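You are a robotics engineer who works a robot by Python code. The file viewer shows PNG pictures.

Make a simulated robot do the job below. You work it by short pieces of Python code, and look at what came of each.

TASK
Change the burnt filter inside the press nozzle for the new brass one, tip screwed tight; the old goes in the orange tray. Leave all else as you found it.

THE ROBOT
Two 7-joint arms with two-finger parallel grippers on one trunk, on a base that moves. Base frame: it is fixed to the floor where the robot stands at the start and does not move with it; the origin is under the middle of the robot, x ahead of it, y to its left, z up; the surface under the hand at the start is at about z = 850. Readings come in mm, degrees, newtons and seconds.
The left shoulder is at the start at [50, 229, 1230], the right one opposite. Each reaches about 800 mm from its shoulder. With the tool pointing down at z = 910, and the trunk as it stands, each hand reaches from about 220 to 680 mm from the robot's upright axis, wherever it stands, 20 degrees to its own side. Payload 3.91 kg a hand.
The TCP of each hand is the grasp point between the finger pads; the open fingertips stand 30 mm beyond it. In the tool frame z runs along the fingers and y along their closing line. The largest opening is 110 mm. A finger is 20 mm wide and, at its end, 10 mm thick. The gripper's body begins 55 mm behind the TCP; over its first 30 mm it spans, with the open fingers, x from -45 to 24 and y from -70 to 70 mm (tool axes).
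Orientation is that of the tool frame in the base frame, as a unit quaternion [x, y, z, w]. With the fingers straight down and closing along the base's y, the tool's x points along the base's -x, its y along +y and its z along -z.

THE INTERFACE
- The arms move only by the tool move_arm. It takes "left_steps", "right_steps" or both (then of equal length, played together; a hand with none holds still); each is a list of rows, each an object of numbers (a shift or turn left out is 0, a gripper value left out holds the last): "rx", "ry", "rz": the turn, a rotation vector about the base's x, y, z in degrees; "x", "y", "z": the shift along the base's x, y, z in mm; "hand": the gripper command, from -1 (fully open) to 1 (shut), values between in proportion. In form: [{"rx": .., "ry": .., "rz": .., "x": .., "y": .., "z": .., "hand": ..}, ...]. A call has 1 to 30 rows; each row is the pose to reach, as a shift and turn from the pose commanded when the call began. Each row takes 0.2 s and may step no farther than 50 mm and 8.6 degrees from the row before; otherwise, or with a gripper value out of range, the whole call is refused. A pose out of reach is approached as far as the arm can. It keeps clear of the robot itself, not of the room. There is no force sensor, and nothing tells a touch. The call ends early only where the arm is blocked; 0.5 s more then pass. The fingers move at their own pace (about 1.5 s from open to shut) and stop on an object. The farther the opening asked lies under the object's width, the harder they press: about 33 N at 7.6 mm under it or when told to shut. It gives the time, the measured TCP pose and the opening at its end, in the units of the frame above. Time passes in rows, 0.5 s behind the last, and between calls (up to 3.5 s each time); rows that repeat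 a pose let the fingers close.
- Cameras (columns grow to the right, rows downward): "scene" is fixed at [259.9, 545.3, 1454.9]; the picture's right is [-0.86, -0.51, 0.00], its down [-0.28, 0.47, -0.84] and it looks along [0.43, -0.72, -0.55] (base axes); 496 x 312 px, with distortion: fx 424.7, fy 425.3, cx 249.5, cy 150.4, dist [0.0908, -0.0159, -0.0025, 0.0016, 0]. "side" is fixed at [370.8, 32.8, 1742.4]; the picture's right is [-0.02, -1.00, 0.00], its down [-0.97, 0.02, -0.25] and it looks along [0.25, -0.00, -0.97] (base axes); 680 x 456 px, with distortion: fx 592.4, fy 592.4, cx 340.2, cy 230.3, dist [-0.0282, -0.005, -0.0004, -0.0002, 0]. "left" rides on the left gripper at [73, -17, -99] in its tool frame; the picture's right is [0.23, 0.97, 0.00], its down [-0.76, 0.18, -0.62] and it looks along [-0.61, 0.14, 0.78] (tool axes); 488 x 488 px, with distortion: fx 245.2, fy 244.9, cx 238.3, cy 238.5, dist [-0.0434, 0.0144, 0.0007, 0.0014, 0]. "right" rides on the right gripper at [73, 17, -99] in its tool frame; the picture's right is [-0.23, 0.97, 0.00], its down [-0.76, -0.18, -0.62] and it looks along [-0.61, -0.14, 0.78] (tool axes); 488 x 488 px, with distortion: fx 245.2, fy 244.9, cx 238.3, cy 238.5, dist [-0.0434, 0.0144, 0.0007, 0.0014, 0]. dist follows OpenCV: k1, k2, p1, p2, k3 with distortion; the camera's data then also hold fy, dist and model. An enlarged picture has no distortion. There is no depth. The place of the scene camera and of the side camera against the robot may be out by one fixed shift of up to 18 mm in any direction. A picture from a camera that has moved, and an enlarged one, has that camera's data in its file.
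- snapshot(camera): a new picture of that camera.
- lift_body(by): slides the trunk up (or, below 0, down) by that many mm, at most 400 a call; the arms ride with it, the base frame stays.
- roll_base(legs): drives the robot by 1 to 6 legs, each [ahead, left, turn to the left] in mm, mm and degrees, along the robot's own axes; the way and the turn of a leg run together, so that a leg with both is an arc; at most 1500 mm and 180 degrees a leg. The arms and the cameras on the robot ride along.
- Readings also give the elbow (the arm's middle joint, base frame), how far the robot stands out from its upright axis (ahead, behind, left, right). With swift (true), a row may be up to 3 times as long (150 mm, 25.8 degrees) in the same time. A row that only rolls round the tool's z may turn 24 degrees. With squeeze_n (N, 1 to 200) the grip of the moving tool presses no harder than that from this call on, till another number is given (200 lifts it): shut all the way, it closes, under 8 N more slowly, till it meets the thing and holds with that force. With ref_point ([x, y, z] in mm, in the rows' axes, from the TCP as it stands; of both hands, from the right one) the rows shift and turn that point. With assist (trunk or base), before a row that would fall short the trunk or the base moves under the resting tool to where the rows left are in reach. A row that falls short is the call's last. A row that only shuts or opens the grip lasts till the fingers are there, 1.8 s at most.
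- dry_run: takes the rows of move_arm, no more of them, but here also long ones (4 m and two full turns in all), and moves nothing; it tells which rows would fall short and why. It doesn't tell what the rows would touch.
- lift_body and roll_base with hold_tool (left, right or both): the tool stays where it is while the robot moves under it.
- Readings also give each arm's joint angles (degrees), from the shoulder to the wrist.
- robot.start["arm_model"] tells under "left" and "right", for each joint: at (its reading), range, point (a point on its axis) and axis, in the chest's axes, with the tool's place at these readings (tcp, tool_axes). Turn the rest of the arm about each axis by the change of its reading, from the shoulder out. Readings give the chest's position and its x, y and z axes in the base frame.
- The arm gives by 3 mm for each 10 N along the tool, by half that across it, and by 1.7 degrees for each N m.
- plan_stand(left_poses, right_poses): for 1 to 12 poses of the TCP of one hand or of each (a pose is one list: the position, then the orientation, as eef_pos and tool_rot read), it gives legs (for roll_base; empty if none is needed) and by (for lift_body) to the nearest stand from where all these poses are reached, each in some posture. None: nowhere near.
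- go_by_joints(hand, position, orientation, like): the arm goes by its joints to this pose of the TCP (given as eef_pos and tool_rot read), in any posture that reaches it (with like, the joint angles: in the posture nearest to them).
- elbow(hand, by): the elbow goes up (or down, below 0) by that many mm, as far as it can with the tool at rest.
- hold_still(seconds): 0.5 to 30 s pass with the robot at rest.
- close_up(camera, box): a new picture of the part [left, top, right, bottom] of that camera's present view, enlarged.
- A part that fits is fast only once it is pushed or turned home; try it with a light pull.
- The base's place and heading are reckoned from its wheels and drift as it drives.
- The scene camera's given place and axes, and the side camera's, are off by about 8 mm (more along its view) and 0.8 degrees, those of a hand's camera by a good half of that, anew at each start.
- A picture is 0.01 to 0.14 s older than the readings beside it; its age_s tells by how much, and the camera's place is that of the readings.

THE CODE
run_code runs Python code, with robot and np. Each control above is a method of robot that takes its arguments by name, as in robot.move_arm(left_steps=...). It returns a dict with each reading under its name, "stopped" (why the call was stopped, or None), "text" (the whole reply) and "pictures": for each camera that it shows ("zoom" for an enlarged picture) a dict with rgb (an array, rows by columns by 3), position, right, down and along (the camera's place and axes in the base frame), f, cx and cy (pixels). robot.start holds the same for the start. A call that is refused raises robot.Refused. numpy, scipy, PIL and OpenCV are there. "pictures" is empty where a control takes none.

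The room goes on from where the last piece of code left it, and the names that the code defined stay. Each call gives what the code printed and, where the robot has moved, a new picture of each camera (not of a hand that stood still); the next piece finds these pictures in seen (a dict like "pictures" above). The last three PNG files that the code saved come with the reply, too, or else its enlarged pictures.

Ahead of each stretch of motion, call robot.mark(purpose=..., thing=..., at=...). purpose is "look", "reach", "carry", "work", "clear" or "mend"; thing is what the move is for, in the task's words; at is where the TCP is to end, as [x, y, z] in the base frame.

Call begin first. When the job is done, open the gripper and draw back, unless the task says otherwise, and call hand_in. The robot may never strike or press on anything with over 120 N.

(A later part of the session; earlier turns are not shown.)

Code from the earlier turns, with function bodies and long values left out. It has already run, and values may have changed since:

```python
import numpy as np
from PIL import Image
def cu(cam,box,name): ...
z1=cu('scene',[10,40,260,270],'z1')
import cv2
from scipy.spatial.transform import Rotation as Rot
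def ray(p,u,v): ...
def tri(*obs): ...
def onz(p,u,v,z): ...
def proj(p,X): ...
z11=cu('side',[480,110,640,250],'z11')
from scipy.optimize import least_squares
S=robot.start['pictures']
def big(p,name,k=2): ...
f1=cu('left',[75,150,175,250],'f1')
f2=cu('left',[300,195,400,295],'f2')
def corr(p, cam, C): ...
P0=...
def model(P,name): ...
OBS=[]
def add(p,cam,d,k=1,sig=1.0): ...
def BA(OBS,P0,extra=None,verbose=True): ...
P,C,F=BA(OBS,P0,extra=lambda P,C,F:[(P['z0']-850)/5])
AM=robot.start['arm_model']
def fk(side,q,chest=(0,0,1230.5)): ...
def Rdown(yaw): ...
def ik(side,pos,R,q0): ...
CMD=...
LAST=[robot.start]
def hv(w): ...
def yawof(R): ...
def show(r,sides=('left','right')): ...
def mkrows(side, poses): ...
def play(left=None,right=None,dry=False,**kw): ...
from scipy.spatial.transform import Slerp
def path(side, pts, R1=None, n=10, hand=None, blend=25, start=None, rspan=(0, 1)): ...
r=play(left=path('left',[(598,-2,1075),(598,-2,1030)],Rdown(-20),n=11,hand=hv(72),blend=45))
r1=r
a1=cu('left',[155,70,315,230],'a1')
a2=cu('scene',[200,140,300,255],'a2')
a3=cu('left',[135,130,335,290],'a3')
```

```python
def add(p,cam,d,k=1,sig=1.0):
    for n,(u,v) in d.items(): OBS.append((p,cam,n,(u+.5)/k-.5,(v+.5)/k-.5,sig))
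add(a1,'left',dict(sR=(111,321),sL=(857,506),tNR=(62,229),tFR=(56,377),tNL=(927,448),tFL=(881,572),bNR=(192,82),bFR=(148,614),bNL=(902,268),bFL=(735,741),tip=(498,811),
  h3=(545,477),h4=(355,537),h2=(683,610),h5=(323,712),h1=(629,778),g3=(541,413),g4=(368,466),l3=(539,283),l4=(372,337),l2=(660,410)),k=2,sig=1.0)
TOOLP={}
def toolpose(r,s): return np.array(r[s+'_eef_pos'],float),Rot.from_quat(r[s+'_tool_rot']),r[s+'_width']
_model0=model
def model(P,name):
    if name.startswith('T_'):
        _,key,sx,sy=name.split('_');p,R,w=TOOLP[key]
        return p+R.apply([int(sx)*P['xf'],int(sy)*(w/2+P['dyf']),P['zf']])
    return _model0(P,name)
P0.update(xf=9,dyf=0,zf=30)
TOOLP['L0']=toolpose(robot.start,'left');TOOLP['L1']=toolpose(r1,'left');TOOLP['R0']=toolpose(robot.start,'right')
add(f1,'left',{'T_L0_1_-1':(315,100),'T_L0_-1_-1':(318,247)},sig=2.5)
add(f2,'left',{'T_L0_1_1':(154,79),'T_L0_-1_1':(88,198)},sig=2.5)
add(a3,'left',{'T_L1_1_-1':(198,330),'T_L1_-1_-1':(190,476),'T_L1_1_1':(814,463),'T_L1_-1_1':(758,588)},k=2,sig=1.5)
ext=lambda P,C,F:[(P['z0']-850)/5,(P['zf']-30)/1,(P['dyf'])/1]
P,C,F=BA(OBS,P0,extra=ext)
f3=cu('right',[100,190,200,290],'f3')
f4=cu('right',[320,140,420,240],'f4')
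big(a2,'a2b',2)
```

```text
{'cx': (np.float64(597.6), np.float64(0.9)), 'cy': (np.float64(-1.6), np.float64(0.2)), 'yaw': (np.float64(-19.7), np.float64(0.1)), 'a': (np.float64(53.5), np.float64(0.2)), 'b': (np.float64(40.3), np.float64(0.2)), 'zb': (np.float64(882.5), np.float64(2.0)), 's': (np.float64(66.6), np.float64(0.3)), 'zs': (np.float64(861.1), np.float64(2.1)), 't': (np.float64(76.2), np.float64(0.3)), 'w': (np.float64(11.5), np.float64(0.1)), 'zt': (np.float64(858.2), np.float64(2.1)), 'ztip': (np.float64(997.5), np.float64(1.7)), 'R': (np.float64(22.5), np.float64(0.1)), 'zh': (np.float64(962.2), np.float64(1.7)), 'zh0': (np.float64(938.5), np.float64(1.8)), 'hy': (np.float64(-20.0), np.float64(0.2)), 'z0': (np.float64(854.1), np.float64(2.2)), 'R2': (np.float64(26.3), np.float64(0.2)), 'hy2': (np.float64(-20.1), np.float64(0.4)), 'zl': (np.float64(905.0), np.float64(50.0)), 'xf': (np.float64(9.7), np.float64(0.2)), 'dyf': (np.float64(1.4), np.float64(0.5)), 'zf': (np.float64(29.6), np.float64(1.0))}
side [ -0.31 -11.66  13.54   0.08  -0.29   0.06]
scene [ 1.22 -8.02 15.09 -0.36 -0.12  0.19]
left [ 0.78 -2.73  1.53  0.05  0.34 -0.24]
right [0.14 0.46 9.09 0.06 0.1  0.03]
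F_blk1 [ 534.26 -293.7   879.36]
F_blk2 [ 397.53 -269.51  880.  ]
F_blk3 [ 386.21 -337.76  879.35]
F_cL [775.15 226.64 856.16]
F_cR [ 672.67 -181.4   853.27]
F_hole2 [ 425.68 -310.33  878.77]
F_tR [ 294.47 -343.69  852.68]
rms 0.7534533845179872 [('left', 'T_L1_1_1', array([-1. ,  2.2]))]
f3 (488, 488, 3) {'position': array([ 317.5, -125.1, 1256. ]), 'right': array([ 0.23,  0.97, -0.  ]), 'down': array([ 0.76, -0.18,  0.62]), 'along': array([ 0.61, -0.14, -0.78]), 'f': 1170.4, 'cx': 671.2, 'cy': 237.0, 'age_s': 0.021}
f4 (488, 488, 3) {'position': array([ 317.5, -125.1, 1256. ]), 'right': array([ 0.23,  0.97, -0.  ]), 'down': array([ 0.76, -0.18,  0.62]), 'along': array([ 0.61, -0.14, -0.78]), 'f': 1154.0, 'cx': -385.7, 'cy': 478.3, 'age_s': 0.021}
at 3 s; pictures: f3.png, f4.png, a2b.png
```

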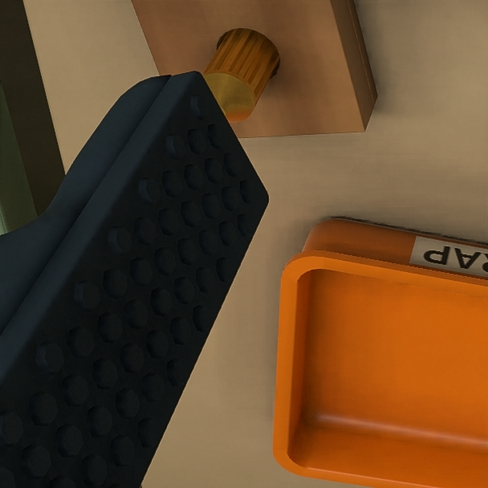

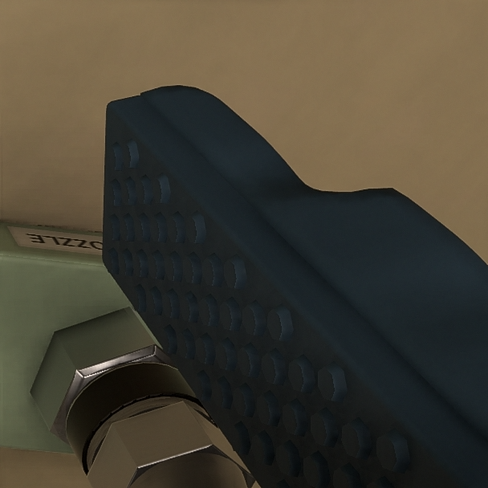

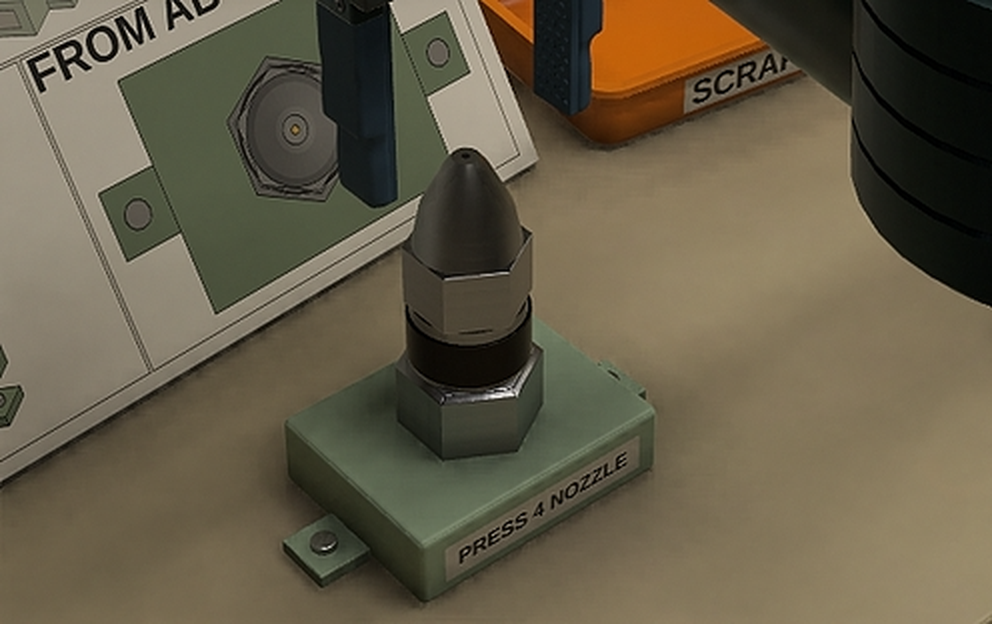

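```python
add(f3,'right',{'T_R0_1_-1':(201,70),'T_R0_-1_-1':(270,200)},sig=2.5)
add(f4,'right',{'T_R0_1_1':(106,102),'T_R0_-1_1':(102,260)},sig=2.5)
add(a2,'scene',{'T_L1_-1_-1':(534,92),'T_L1_1_-1':(569,116),'tip':(465,155),'sL':(324,541),'bNR':(655,411),'bNL':(421,544),'bFL':(285,423),'h2':(443,277),'h3':(510,272),'g2':(443,332),'g3':(510,324),'l2':(442,459),'l3':(517,452)},k=2,sig=0.8)
P,C,F=BA(OBS,P0,extra=ext)
def test(rows):
    try:
        print(robot.dry_run(left_steps=rows)['text'])
    except robot.Refused as e: print('ref',e)
```

```text
{'cx': (np.float64(599.0), np.float64(0.5)), 'cy': (np.float64(-1.8), np.float64(0.2)), 'yaw': (np.float64(-19.8), np.float64(0.1)), 'a': (np.float64(53.7), np.float64(0.2)), 'b': (np.float64(40.4), np.float64(0.2)), 'zb': (np.float64(879.7), np.float64(1.3)), 's': (np.float64(66.8), np.float64(0.3)), 'zs': (np.float64(858.4), np.float64(1.4)), 't': (np.float64(76.4), np.float64(0.2)), 'w': (np.float64(11.5), np.float64(0.1)), 'zt': (np.float64(855.4), np.float64(1.4)), 'ztip': (np.float64(995.3), np.float64(1.2)), 'R': (np.float64(22.6), np.float64(0.1)), 'zh': (np.float64(959.8), np.float64(1.2)), 'zh0': (np.float64(936.1), np.float64(1.2)), 'hy': (np.float64(-20.0), np.float64(0.2)), 'z0': (np.float64(851.5), np.float64(1.6)), 'R2': (np.float64(26.4), np.float64(0.2)), 'hy2': (np.float64(-20.3), np.float64(0.3)), 'zl': (np.float64(905.0), np.float64(50.0)), 'xf': (np.float64(9.6), np.float64(0.1)), 'dyf': (np.float64(0.6), np.float64(0.3)), 'zf': (np.float64(29.5), np.float64(1.0))}
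side [ -0.37 -12.48  14.25   0.09  -0.28   0.13]
scene [ 0.93 -3.34 14.53 -0.13 -0.17  0.23]
left [ 0.8  -2.93  3.79  0.05  0.32 -0.17]
right [-2.35  2.76 11.28  0.45  0.38  0.05]
F_blk1 [ 535.18 -294.35  877.02]
F_blk2 [ 398.63 -271.    877.26]
F_blk3 [ 387.33 -339.08  877.05]
F_cL [777.42 226.91 853.21]
F_cR [ 673.99 -181.7   851.81]
F_hole2 [ 426.74 -311.41  876.6 ]
F_tR [ 295.28 -345.8   849.6 ]
rms 0.7797814161331172 []
at 3 s; pictures: none, as the robot has not moved
```

```python
NX,NY=598.4,-1.9
robot.mark(purpose='reach',thing='nozzle tip',at=[NX,NY,969])
ps=path('left',[(NX,NY,969)],Rdown(-20),n=6,hand=hv(54))
ps.append((ps[-1][0],ps[-1][1],1.0))
r=play(left=ps);r2=r
b1=cu('left',[150,120,330,300],'b1')
b2=cu('scene',[205,150,285,245],'b2')
```

```text
t 5.2 stopped None
left [598.3  -1.6 967.4] yaw -20.1 zaxis [-0.07  0.25] w 39.7 | cmd [598.4  -1.9 969. ] -20.0 | q [  82.2   -8.1  -88.6   29.8  -96.1   84.7 -162.1]
b1 (488, 488, 3) {'position': array([ 524. ,    7. , 1067.3]), 'right': array([0.12, 0.99, 0.  ]), 'down': array([ 0.78, -0.1 ,  0.62]), 'along': array([ 0.62, -0.07, -0.78]), 'f': 654.9, 'cx': 239.9, 'cy': 322.2, 'age_s': 0.032}
b2 (312, 496, 3) {'position': array([ 259.9,  545.3, 1454.9]), 'right': array([-0.86, -0.51,  0.  ]), 'down': array([-0.28,  0.47, -0.84]), 'along': array([ 0.43, -0.72, -0.55]), 'f': 1398.1, 'cx': 262.8, 'cy': 1.2, 'age_s': 0.035}
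at 5 s; pictures: scene, left, side, b1.png, b2.png
```

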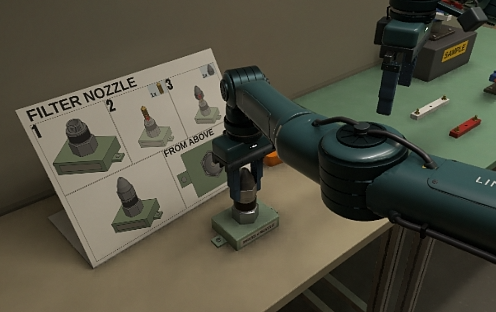

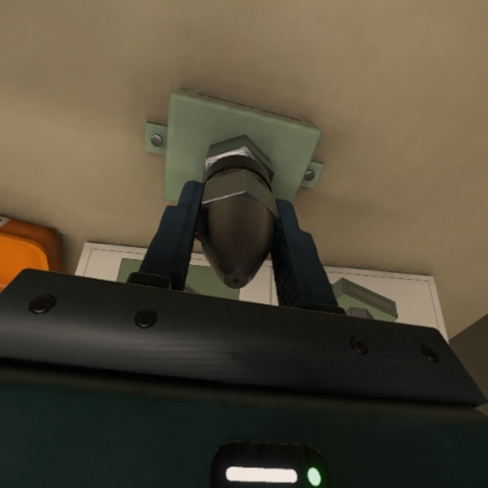

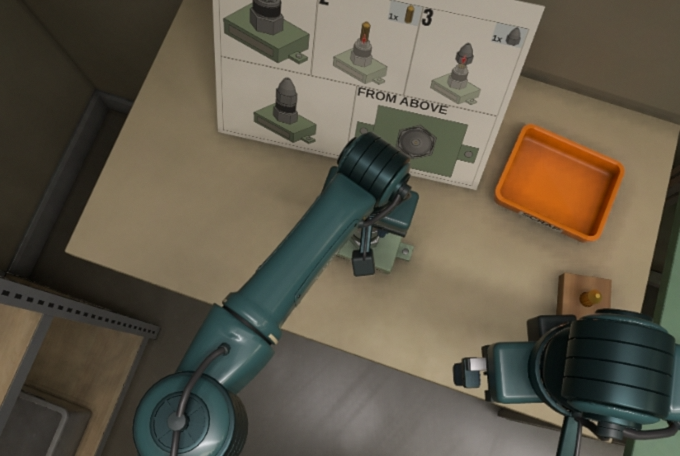

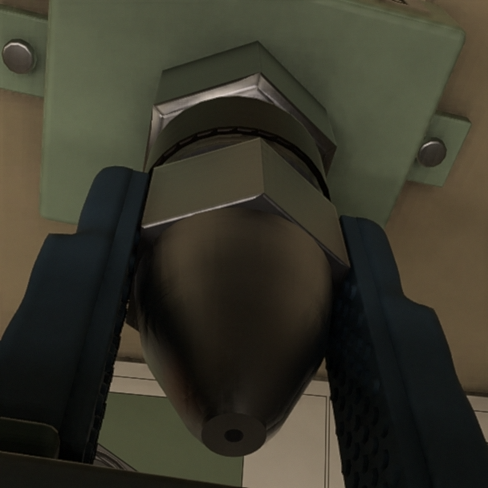

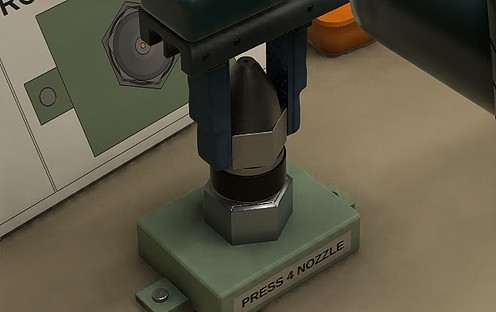

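```python
def twist(y0,y1,z0,z1,step=20,first=(),hand=None,xy=None):
    x,y=(NX,NY) if xy is None else xy
    sg=np.sign(y1-y0);ys=[];a=y0
    for f in first: a+=sg*f;ys.append(a)
    n=int(np.ceil(abs(y1-a)/step-1e-6));ys+=list(np.linspace(a,y1,n+1)[1:])
    return [(np.array([x,y,z0+(z1-z0)*(t-y0)/(y1-y0)]),Rdown(t),hand) for t in ys]
robot.mark(purpose='work',thing='nozzle tip (unscrew)',at=[NX,NY,969])
r=play(left=twist(-20,100,969,969,first=(4,8,12,16)));r3=r
b3=cu('left',[150,120,330,300],'b3')
b4=cu('scene',[205,150,285,245],'b4')
```

```text
t 7.4 stopped None
left [600.   -4.3 968.4] yaw 100.0 zaxis [ 0.03 -0.32] w 39.7 | cmd [598.4  -1.9 969. ] 100.0 | q [ 82.   -8.7 -87.4  28.6 -96.9  84.7 -42.6]
b3 (488, 488, 3) {'position': array([ 630.9,  -74.2, 1067.1]), 'right': array([-0.92, -0.39,  0.  ]), 'down': array([-0.31,  0.72,  0.62]), 'along': array([-0.25,  0.57, -0.78]), 'f': 654.9, 'cx': 239.9, 'cy': 322.2, 'age_s': 0.02}
b4 (312, 496, 3) {'position': array([ 259.9,  545.3, 1454.9]), 'right': array([-0.86, -0.51,  0.  ]), 'down': array([-0.28,  0.47, -0.84]), 'along': array([ 0.43, -0.72, -0.55]), 'f': 1398.1, 'cx': 262.8, 'cy': 1.2, 'age_s': 0.023}
at 7 s; pictures: scene, left, side, b3.png, b4.png
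```

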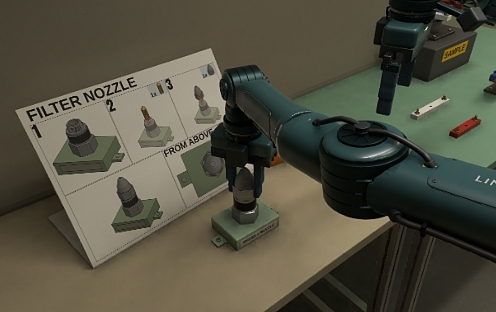

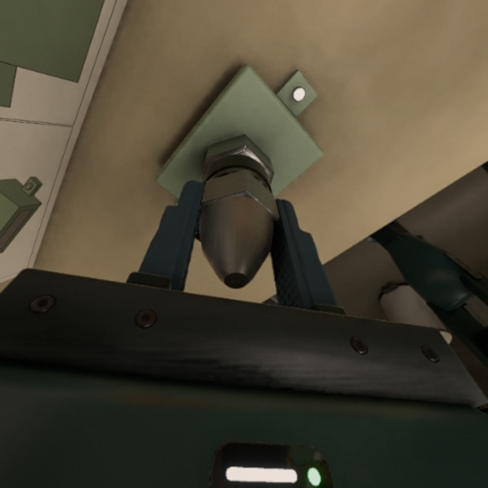

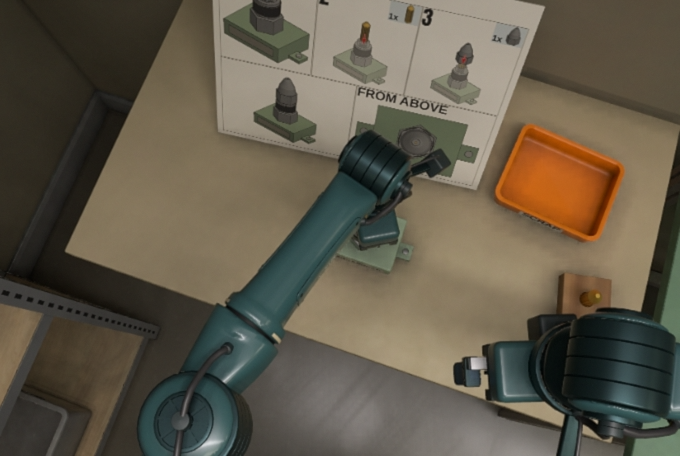

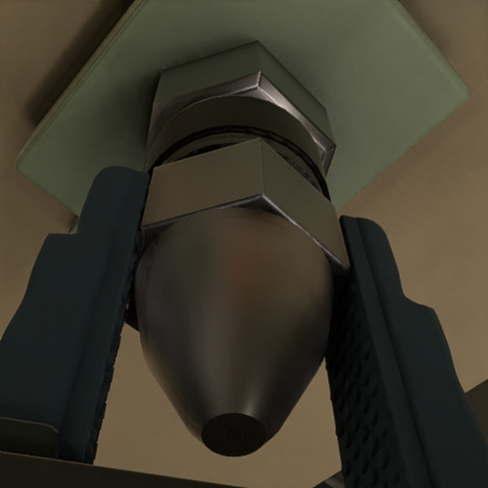

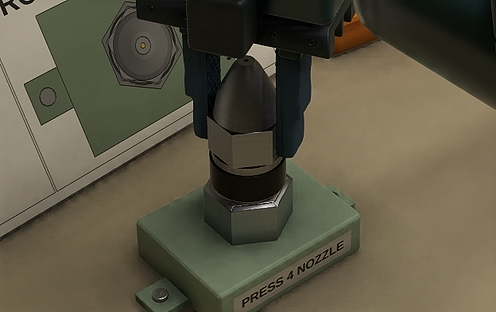

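```python
NX,NY=599.85,-2.35
def twist(y0,y1,z0,z1,step=20,first=(),hand=None,d=(0,0)):
    sg=np.sign(y1-y0);ys=[];a=y0
    for f in first: a+=sg*f;ys.append(a)
    n=int(np.ceil(abs(y1-a)/step-1e-6));ys+=list(np.linspace(a,y1,n+1)[1:])
    return [(np.array([NX,NY,z0+(z1-z0)*(t-y0)/(y1-y0)])-Rdown(t).apply([d[0],d[1],0]),Rdown(t),hand) for t in ys]
robot.mark(purpose='work',thing='nozzle tip (unscrew)',at=[NX,NY,973])
try:
    r=play(left=twist(100,310,969,973,first=(8,),step=21,d=(-1.8,0)));r4=r
    b5=cu('left',[150,120,330,300],'b5')
    b6=cu('scene',[205,150,285,245],'b6')
except robot.Refused as e: print(e)
```

```text
t 10.3 stopped None
left [598.6  -1.  970.3] yaw -49.7 zaxis [-0.01  0.26] w 39.7 | cmd [598.69  -0.97 973.  ] -50.0 | q [ 81.4  -8.  -85.2  30.  -99.6  85.8 168.3]
b5 (488, 488, 3) {'position': array([ 539.6,   42.9, 1069.3]), 'right': array([0.6, 0.8, 0. ]), 'down': array([ 0.63, -0.47,  0.62]), 'along': array([ 0.5 , -0.37, -0.78]), 'f': 654.9, 'cx': 239.9, 'cy': 322.2, 'age_s': 0.027}
b6 (312, 496, 3) {'position': array([ 259.9,  545.3, 1454.9]), 'right': array([-0.86, -0.51,  0.  ]), 'down': array([-0.28,  0.47, -0.84]), 'along': array([ 0.43, -0.72, -0.55]), 'f': 1398.1, 'cx': 262.8, 'cy': 1.2, 'age_s': 0.03}
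at 10 s; pictures: scene, left, side, b5.png, b6.png
```

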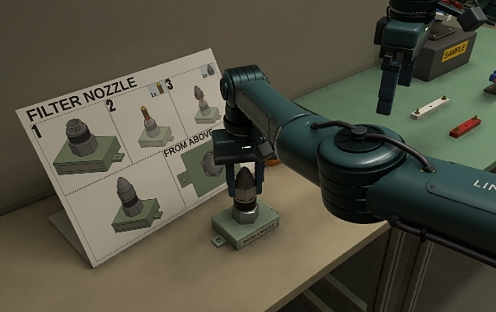

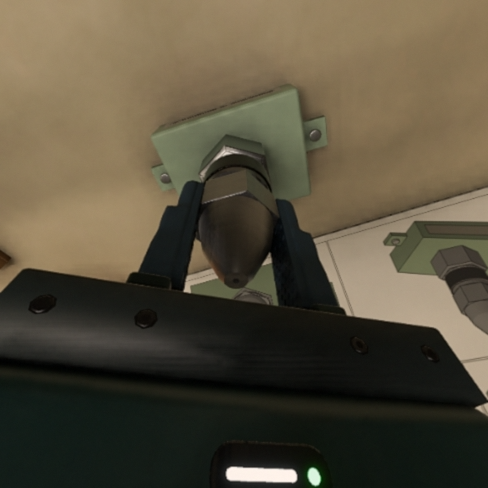

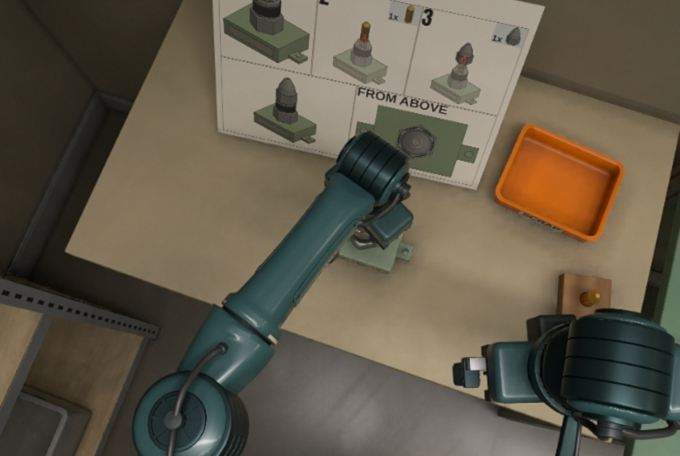

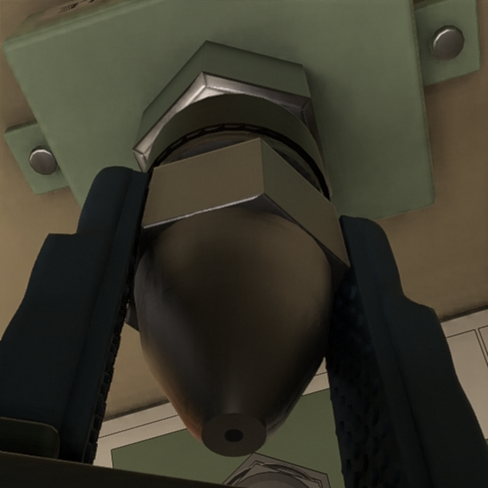

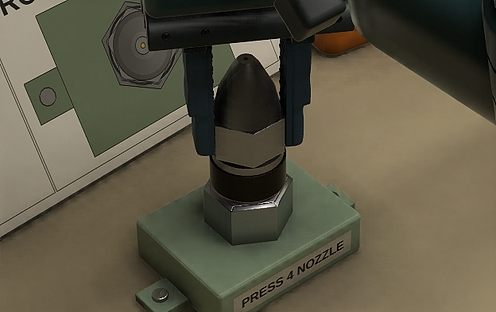

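```python
def regrip(y0,y1,z):
    ps=[(CMD['left']['p'],CMD['left']['R'],hv(56))]
    ps+=twist(y0,y1,z,z,step=23.5,first=(12,))
    ps.append((ps[-1][0],ps[-1][1],None))
    ps.append((ps[-1][0],ps[-1][1],1.0))
    return ps
robot.mark(purpose='work',thing='nozzle tip (new grip to unscrew further)',at=[NX,NY,971.5])
r=play(left=regrip(310,10,971.5));r5=r
b7=cu('left',[150,120,330,300],'b7')
```

```text
Traceback (most recent call last):
  File "code16", line 9, in <module>
    r=play(left=regrip(310,10,971.5));r5=r
  File "code9", line 28, in play
    r=robot.move_arm(**a,**kw)
Refused: row 2 steps farther than a row can; nothing moved
at 10 s; pictures: scene, side
```

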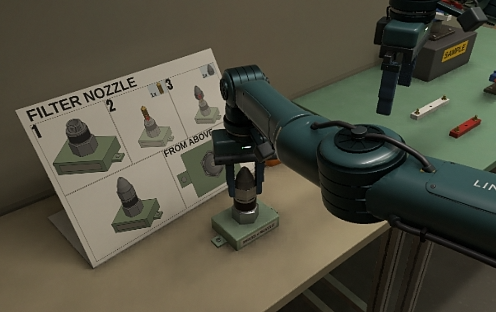

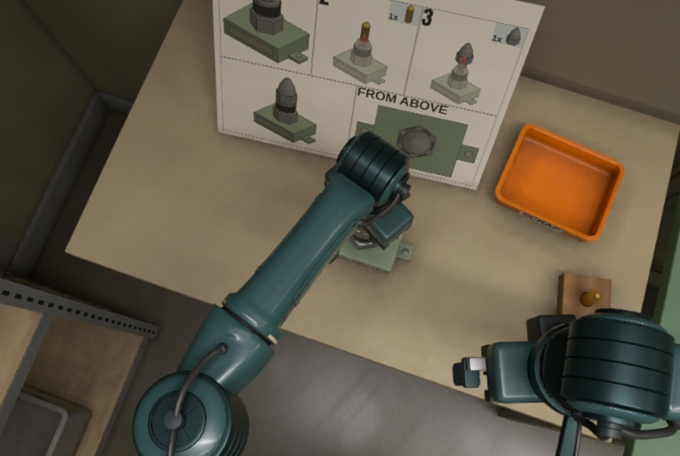

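```python
def regrip(y0,y1,z):
    ps=[(CMD['left']['p'],CMD['left']['R'],hv(56))]
    ps+=twist(y0,y1,z,z,step=23.5,first=(8,))
    ps.append((ps[-1][0],ps[-1][1],None))
    ps.append((ps[-1][0],ps[-1][1],1.0))
    return ps
r=play(left=regrip(310,10,971.5));r5=r
b7=cu('left',[150,120,330,300],'b7')
```

```text
t 15.0 stopped None
left [601.6  -3.2 971.9] yaw 9.9 zaxis [-0.02  0.23] w 39.2 | cmd [599.85  -2.35 971.5 ] 10.0 | q [  83.1   -9.2  -90.5   27.5  -93.8   84.4 -133.2]
b7 (488, 488, 3) {'position': array([ 531.5,  -32.5, 1070.5]), 'right': array([-0.39,  0.92,  0.  ]), 'down': array([0.72, 0.3 , 0.62]), 'along': array([ 0.57,  0.25, -0.78]), 'f': 654.9, 'cx': 239.9, 'cy': 322.2, 'age_s': 0.021}
at 15 s; pictures: scene, left, side, b7.png
```

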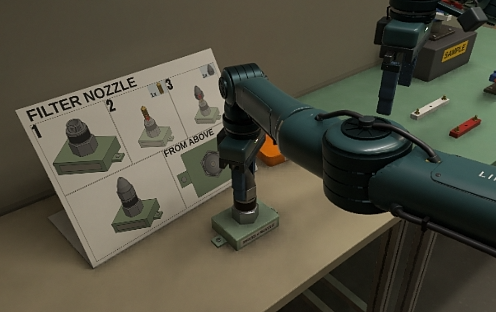

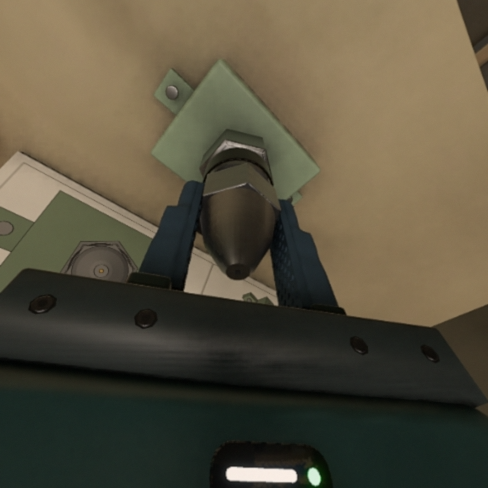

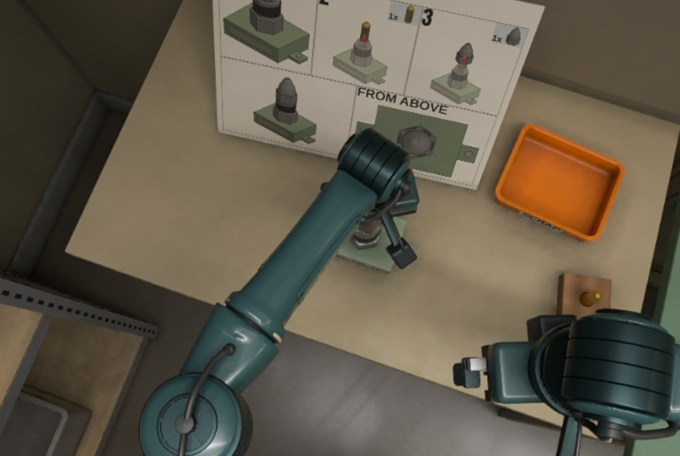

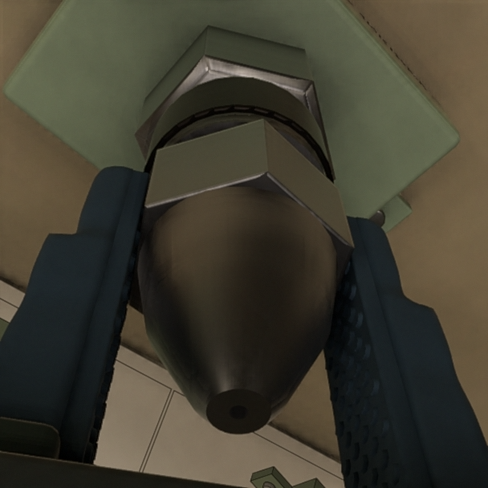

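```python
robot.mark(purpose='work',thing='nozzle tip (unscrew)',at=[NX,NY,977.5])
r=play(left=twist(10,310,972,977.5,first=(8,),step=21,d=(1.6,0)));r6=r
b8=cu('left',[150,120,330,300],'b8')
b9=cu('scene',[205,150,285,245],'b9')
```

```text
t 18.5 stopped None
left [600.9  -4.4 974.4] yaw -49.7 zaxis [0.15 0.06] w 39.2 | cmd [600.88  -3.58 977.5 ] -50.0 | q [ 82.2  -8.8 -85.5  28.6 -98.9  86.  167.8]
b8 (488, 488, 3) {'position': array([ 540.8,   40.4, 1072.1]), 'right': array([0.6, 0.8, 0. ]), 'down': array([ 0.63, -0.47,  0.62]), 'along': array([ 0.5 , -0.37, -0.78]), 'f': 654.9, 'cx': 239.9, 'cy': 322.2, 'age_s': 0.045}
b9 (312, 496, 3) {'position': array([ 259.9,  545.3, 1454.9]), 'right': array([-0.86, -0.51,  0.  ]), 'down': array([-0.28,  0.47, -0.84]), 'along': array([ 0.43, -0.72, -0.55]), 'f': 1398.1, 'cx': 262.8, 'cy': 1.2, 'age_s': 0.015}
at 18 s; pictures: scene, left, side, b8.png, b9.png
```

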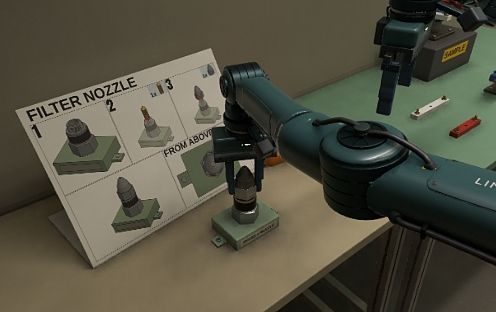

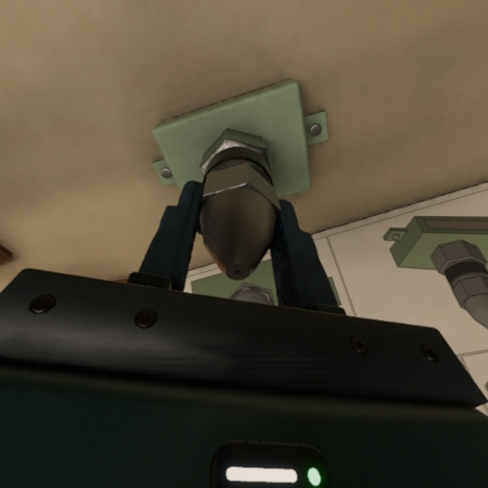

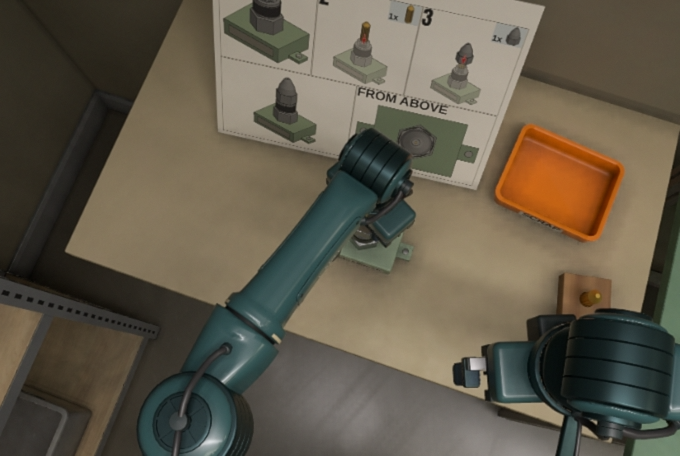

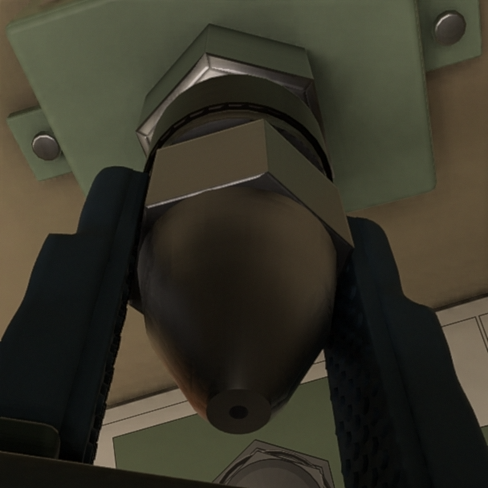

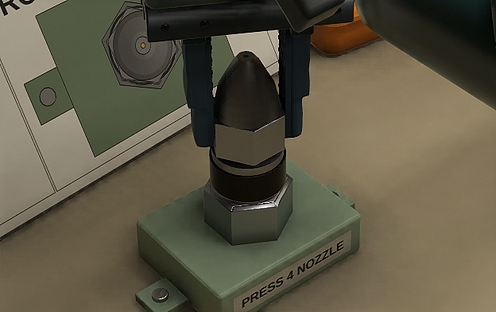

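```python
NX,NY=599.2,-2.5
robot.mark(purpose='work',thing='nozzle tip (new grip to unscrew further)',at=[NX,NY,973.5])
r=play(left=regrip(310,10,973.5));r7=r
b10=cu('left',[150,120,330,300],'b10')
```

```text
t 23.0 stopped None
left [599.3  -3.2 974.7] yaw 9.6 zaxis [-0.01  0.11] w 39.2 | cmd [599.2  -2.5 973.5] 10.0 | q [  83.5   -8.1  -90.7   29.8  -93.5   84.6 -132.1]
b10 (488, 488, 3) {'position': array([ 530.8,  -33. , 1071.7]), 'right': array([-0.39,  0.92,  0.  ]), 'down': array([0.72, 0.3 , 0.62]), 'along': array([ 0.57,  0.24, -0.78]), 'f': 654.9, 'cx': 239.9, 'cy': 322.2, 'age_s': 0.038}
at 23 s; pictures: scene, left, side, b10.png
```

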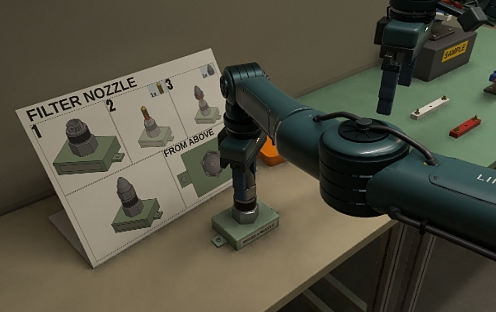

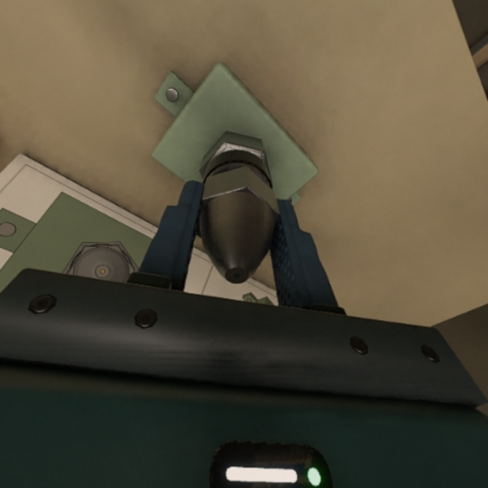

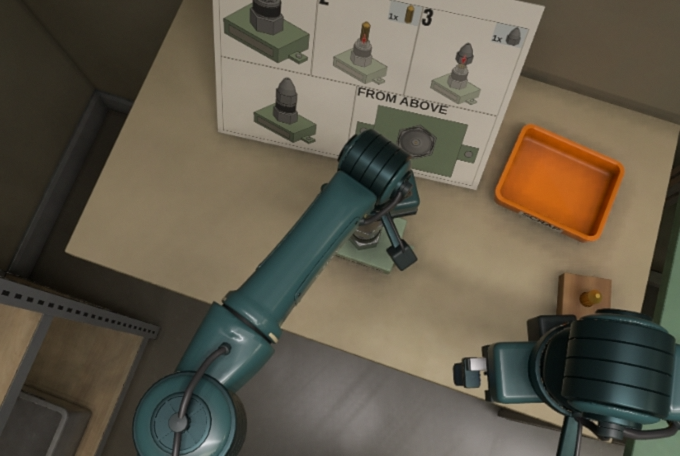

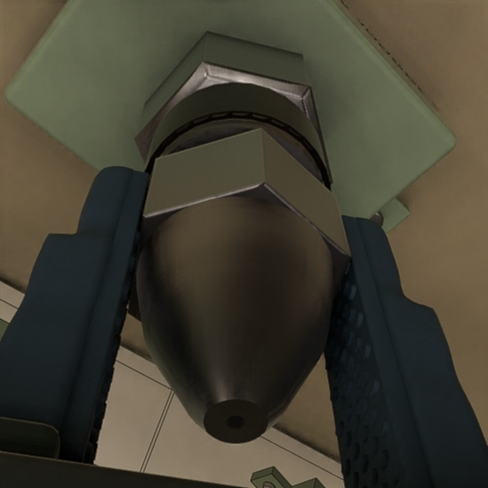

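```python
NX,NY=599.7,-2.8
robot.mark(purpose='work',thing='nozzle tip (unscrew)',at=[NX,NY,979])
r=play(left=twist(10,160,974.5,979,first=(8,),step=21,d=(0,0)));r8=r
b11=cu('left',[150,120,330,300],'b11')
b12=cu('scene',[205,150,285,245],'b12')
```

```text
t 25.1 stopped None
left [600.8  -4.1 974.6] yaw 160.1 zaxis [-0.04 -0.23] w 39.2 | cmd [599.7  -2.8 979. ] 160.0 | q [ 83.5  -8.2 -89.9  29.6 -94.   84.8  18. ]
b11 (488, 488, 3) {'position': array([ 677.3,  -11. , 1073.6]), 'right': array([-0.12, -0.99,  0.  ]), 'down': array([-0.78,  0.09,  0.62]), 'along': array([-0.62,  0.07, -0.78]), 'f': 654.9, 'cx': 239.9, 'cy': 322.2, 'age_s': 0.026}
b12 (312, 496, 3) {'position': array([ 259.9,  545.3, 1454.9]), 'right': array([-0.86, -0.51,  0.  ]), 'down': array([-0.28,  0.47, -0.84]), 'along': array([ 0.43, -0.72, -0.55]), 'f': 1398.1, 'cx': 262.8, 'cy': 1.2, 'age_s': 0.029}
at 25 s; pictures: scene, left, side, b11.png, b12.png
```

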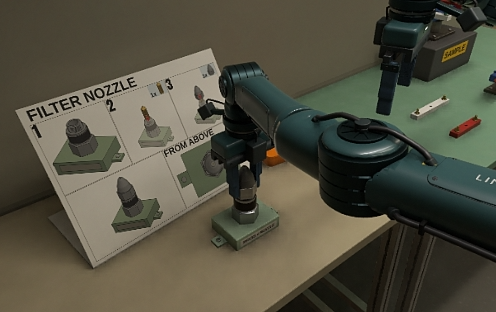

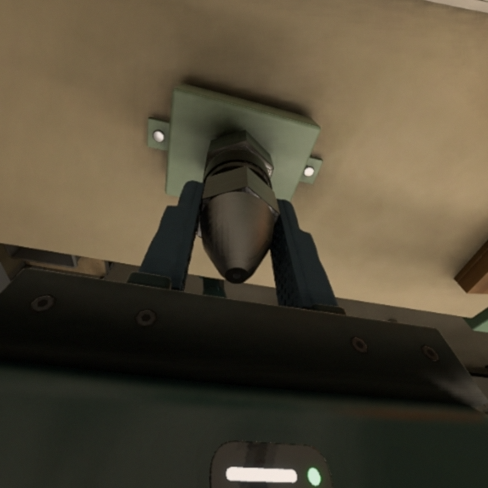

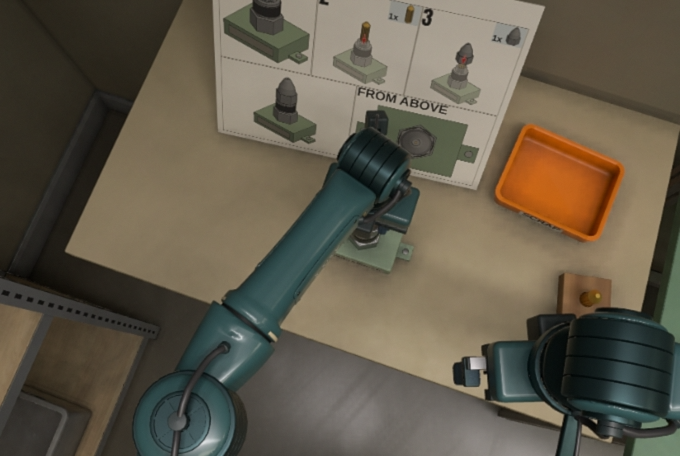

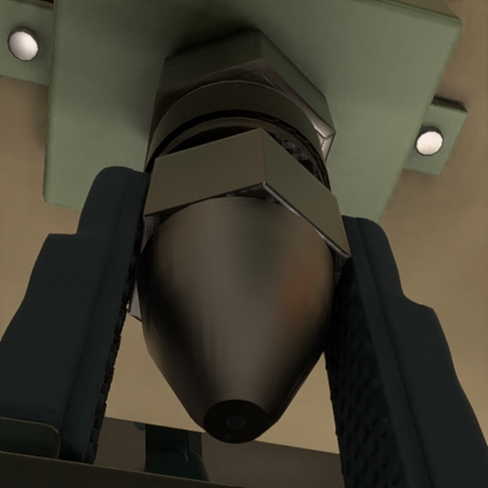

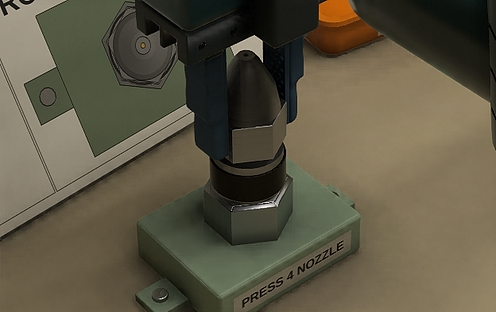

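```python
NX,NY=600,-3.1
robot.mark(purpose='work',thing='nozzle tip (unscrew)',at=[NX,NY,979.5])
r=play(left=twist(160,310,979,979.5,first=(8,),step=21,d=(0,0)));r9=r
b13=cu('left',[150,120,330,300],'b13')
b14=cu('scene',[205,150,285,245],'b14')
```

```text
t 27.1 stopped None
left [599.4  -2.2 975.2] yaw -49.9 zaxis [ 0.1  -0.05] w 39.2 | cmd [600.   -3.1 979.5] -50.0 | q [  81.6   -8.1  -83.5   30.  -100.9   86.6  168.1]
b13 (488, 488, 3) {'position': array([ 540. ,   43.1, 1073.2]), 'right': array([0.6, 0.8, 0. ]), 'down': array([ 0.63, -0.47,  0.62]), 'along': array([ 0.5 , -0.37, -0.78]), 'f': 654.9, 'cx': 239.9, 'cy': 322.2, 'age_s': 0.031}
b14 (312, 496, 3) {'position': array([ 259.9,  545.3, 1454.9]), 'right': array([-0.86, -0.51,  0.  ]), 'down': array([-0.28,  0.47, -0.84]), 'along': array([ 0.43, -0.72, -0.55]), 'f': 1398.1, 'cx': 262.8, 'cy': 1.2, 'age_s': 0.034}
at 27 s; pictures: scene, left, side, b13.png, b14.png
```

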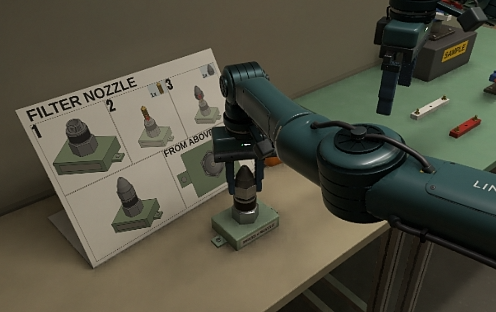

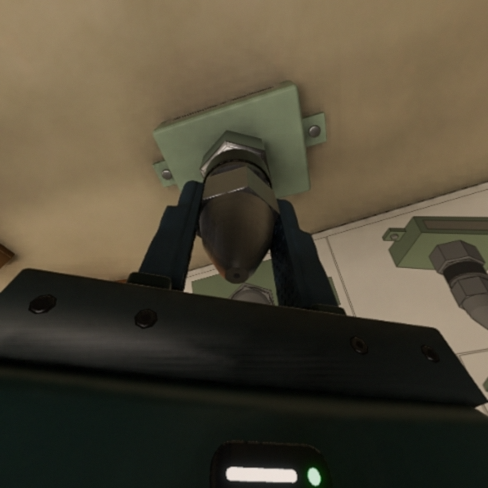

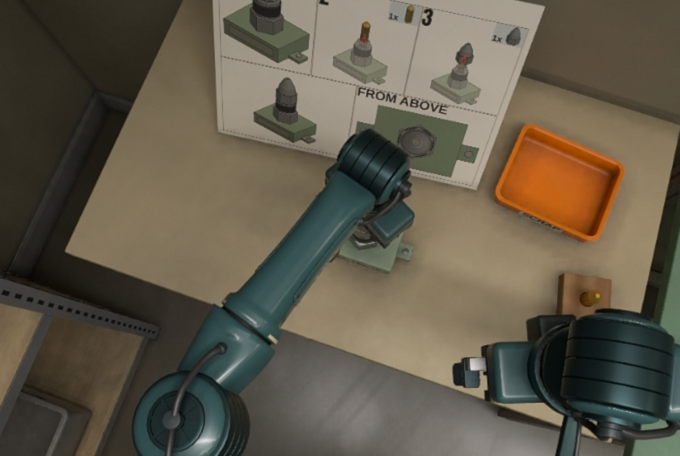

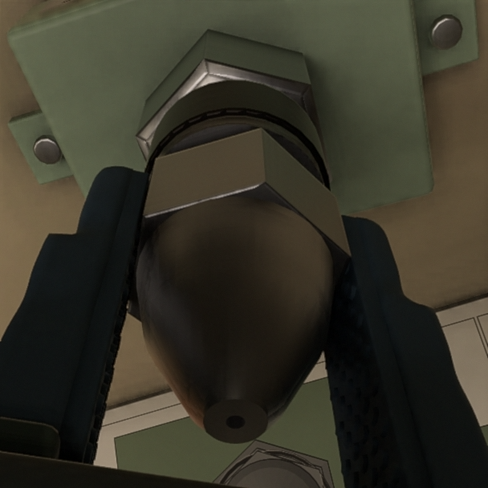

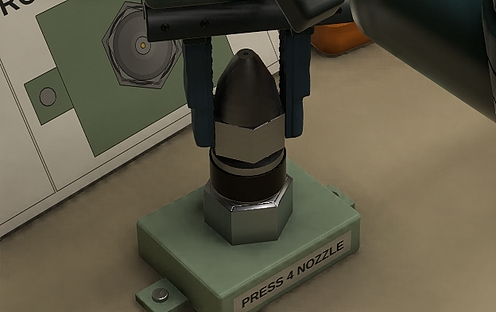

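```python
ims=[b2,b4,b6,b9,b12,b14]
W=Image.new('RGB',(6*240,560))
for i,p in enumerate(ims):
    W.paste(Image.fromarray(p['rgb']).crop((217,45,277,185)).resize((240,560),Image.LANCZOS),(i*240,0))
W=Image.fromarray(np.clip(np.array(W)*1.7,0,255).astype(np.uint8));W.save('cmp.png')
sc=corr(b14,'scene',C)
print(proj(sc,[600,-2.5,995]),proj(sc,[600,-2.5,1005]))
```

```text
[245.72  59.94] [245.51  45.23]
at 27 s; pictures: cmp.png
```

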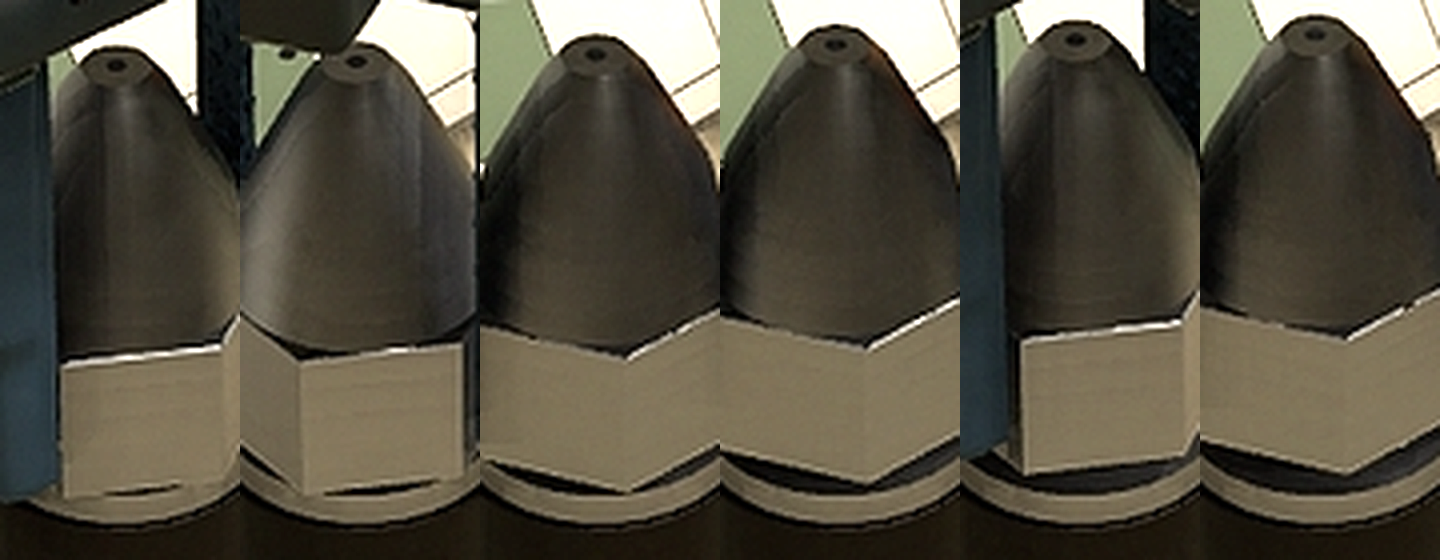

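```python
def tipz(p,ref=None):
    # height of the tip's hole in the scene close-up, by matching
    g=lambda q:cv2.resize(cv2.cvtColor(q['rgb'],cv2.COLOR_RGB2GRAY),None,fx=4,fy=4,interpolation=cv2.INTER_CUBIC)
    t=g(b14)[(45*4+14):(45*4+62),(217*4+88):(217*4+142)]
    im=g(p)[:100*4,225*4:268*4]
    m=cv2.matchTemplate(im,t,cv2.TM_CCOEFF_NORMED);_,mx,_,loc=cv2.minMaxLoc(m)
    return round(5.17-(loc[1]-(45*4+14))/4/1.47,2),round((loc[0]+225*4-(217*4+88))/4/1.77,2),round(mx,2)
print([tipz(p) for p in ims])
def sc_(name): 
    r=robot.close_up(camera='scene',box=[205,150,285,245]);p=r['pictures']['zoom'];Image.fromarray(p['rgb']).save(name+'.png');return p
NX,NY=599.4,-2.6
robot.mark(purpose='work',thing='nozzle tip (new grip to unscrew further)',at=[NX,NY,974])
r=play(left=regrip(310,10,974));r10=r
b15=cu('left',[150,120,330,300],'b15')
NX,NY=599.9,-2.9
robot.mark(purpose='work',thing='nozzle tip (unscrew)',at=[NX,NY,978.5])
r=play(left=twist(10,160,974.5,978.5,first=(8,),step=21,d=(0,0)));r11=r
b16=sc_('b16');print(tipz(b16))
```

```text
[(-0.1, 0.0, 0.96), (0.58, 0.28, 0.53), (1.77, 0.0, 0.98), (3.47, 0.0, 0.97), (4.32, 0.0, 0.95), (5.17, 0.0, 1.0)]
t 31.8 stopped None
left [599.1  -3.  973.4] yaw 9.9 zaxis [-0.11 -0.01] w 39.2 | cmd [599.4  -2.6 974. ] 10.0 | q [  83.2   -8.1  -89.8   29.8  -94.3   84.7 -132. ]
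b15 (488, 488, 3) {'position': array([ 530.5,  -32.3, 1071.7]), 'right': array([-0.39,  0.92,  0.  ]), 'down': array([0.72, 0.3 , 0.62]), 'along': array([ 0.57,  0.25, -0.78]), 'f': 654.9, 'cx': 239.9, 'cy': 322.2, 'age_s': 0.025}
t 33.8 stopped None
left [600.1  -3.7 974.7] yaw 159.6 zaxis [ 0. -0.] w 39.2 | cmd [599.9  -2.9 978.5] 160.0 | q [ 83.1  -8.3 -88.9  29.4 -95.2  85.1  17.6]
(5.85, 0.0, 0.95)
at 34 s; pictures: scene, left, side, b15.png, b16.png
```

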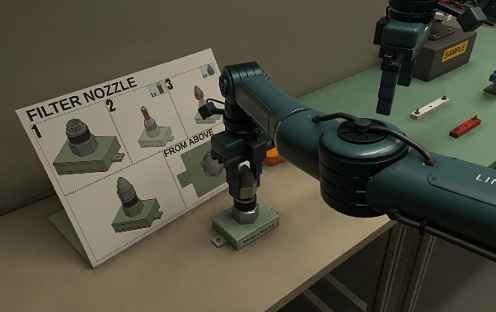

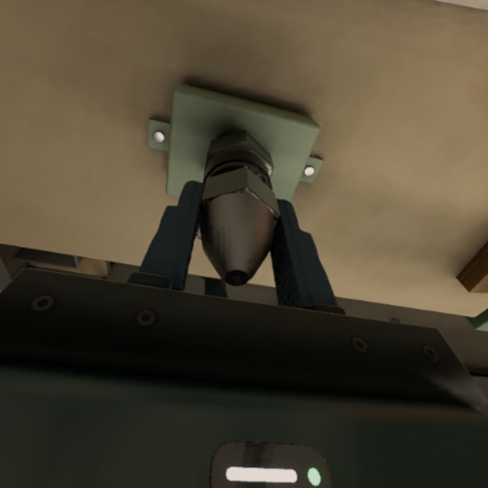

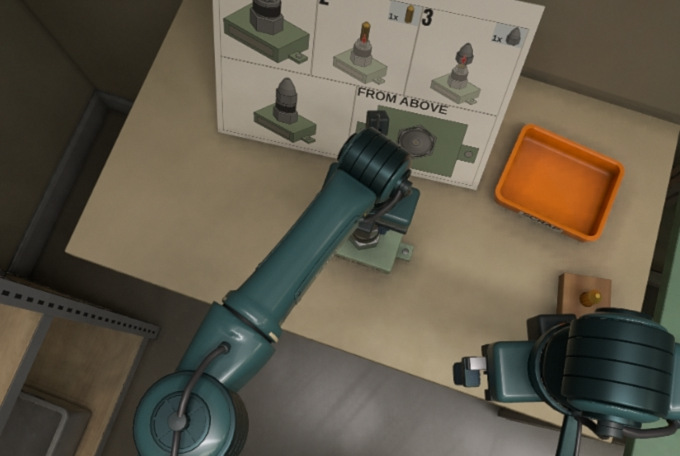

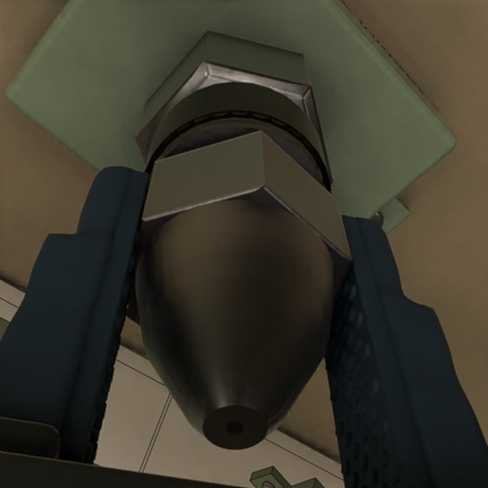

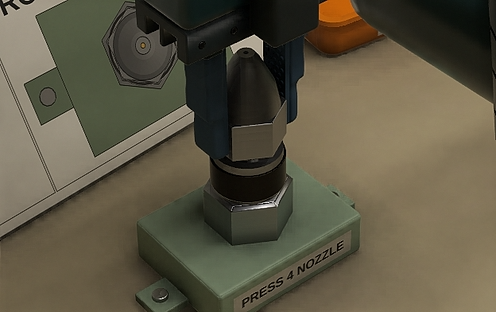

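```python
robot.mark(purpose='work',thing='nozzle tip (unscrew)',at=[NX,NY,979.3])
r=play(left=twist(160,310,978.5,979.3,first=(8,),step=21,d=(0,0)));r12=r
b17=sc_('b17');print(tipz(b17))
```

```text
t 35.9 stopped None
left [600.3  -2.6 974.8] yaw -49.7 zaxis [-0.05 -0.1 ] w 39.2 | cmd [599.9  -2.9 979.3] -50.0 | q [  81.9   -8.   -84.2   30.2 -100.    86.6  168.3]
(6.87, 0.0, 0.98)
at 36 s; pictures: scene, left, side, b17.png
```

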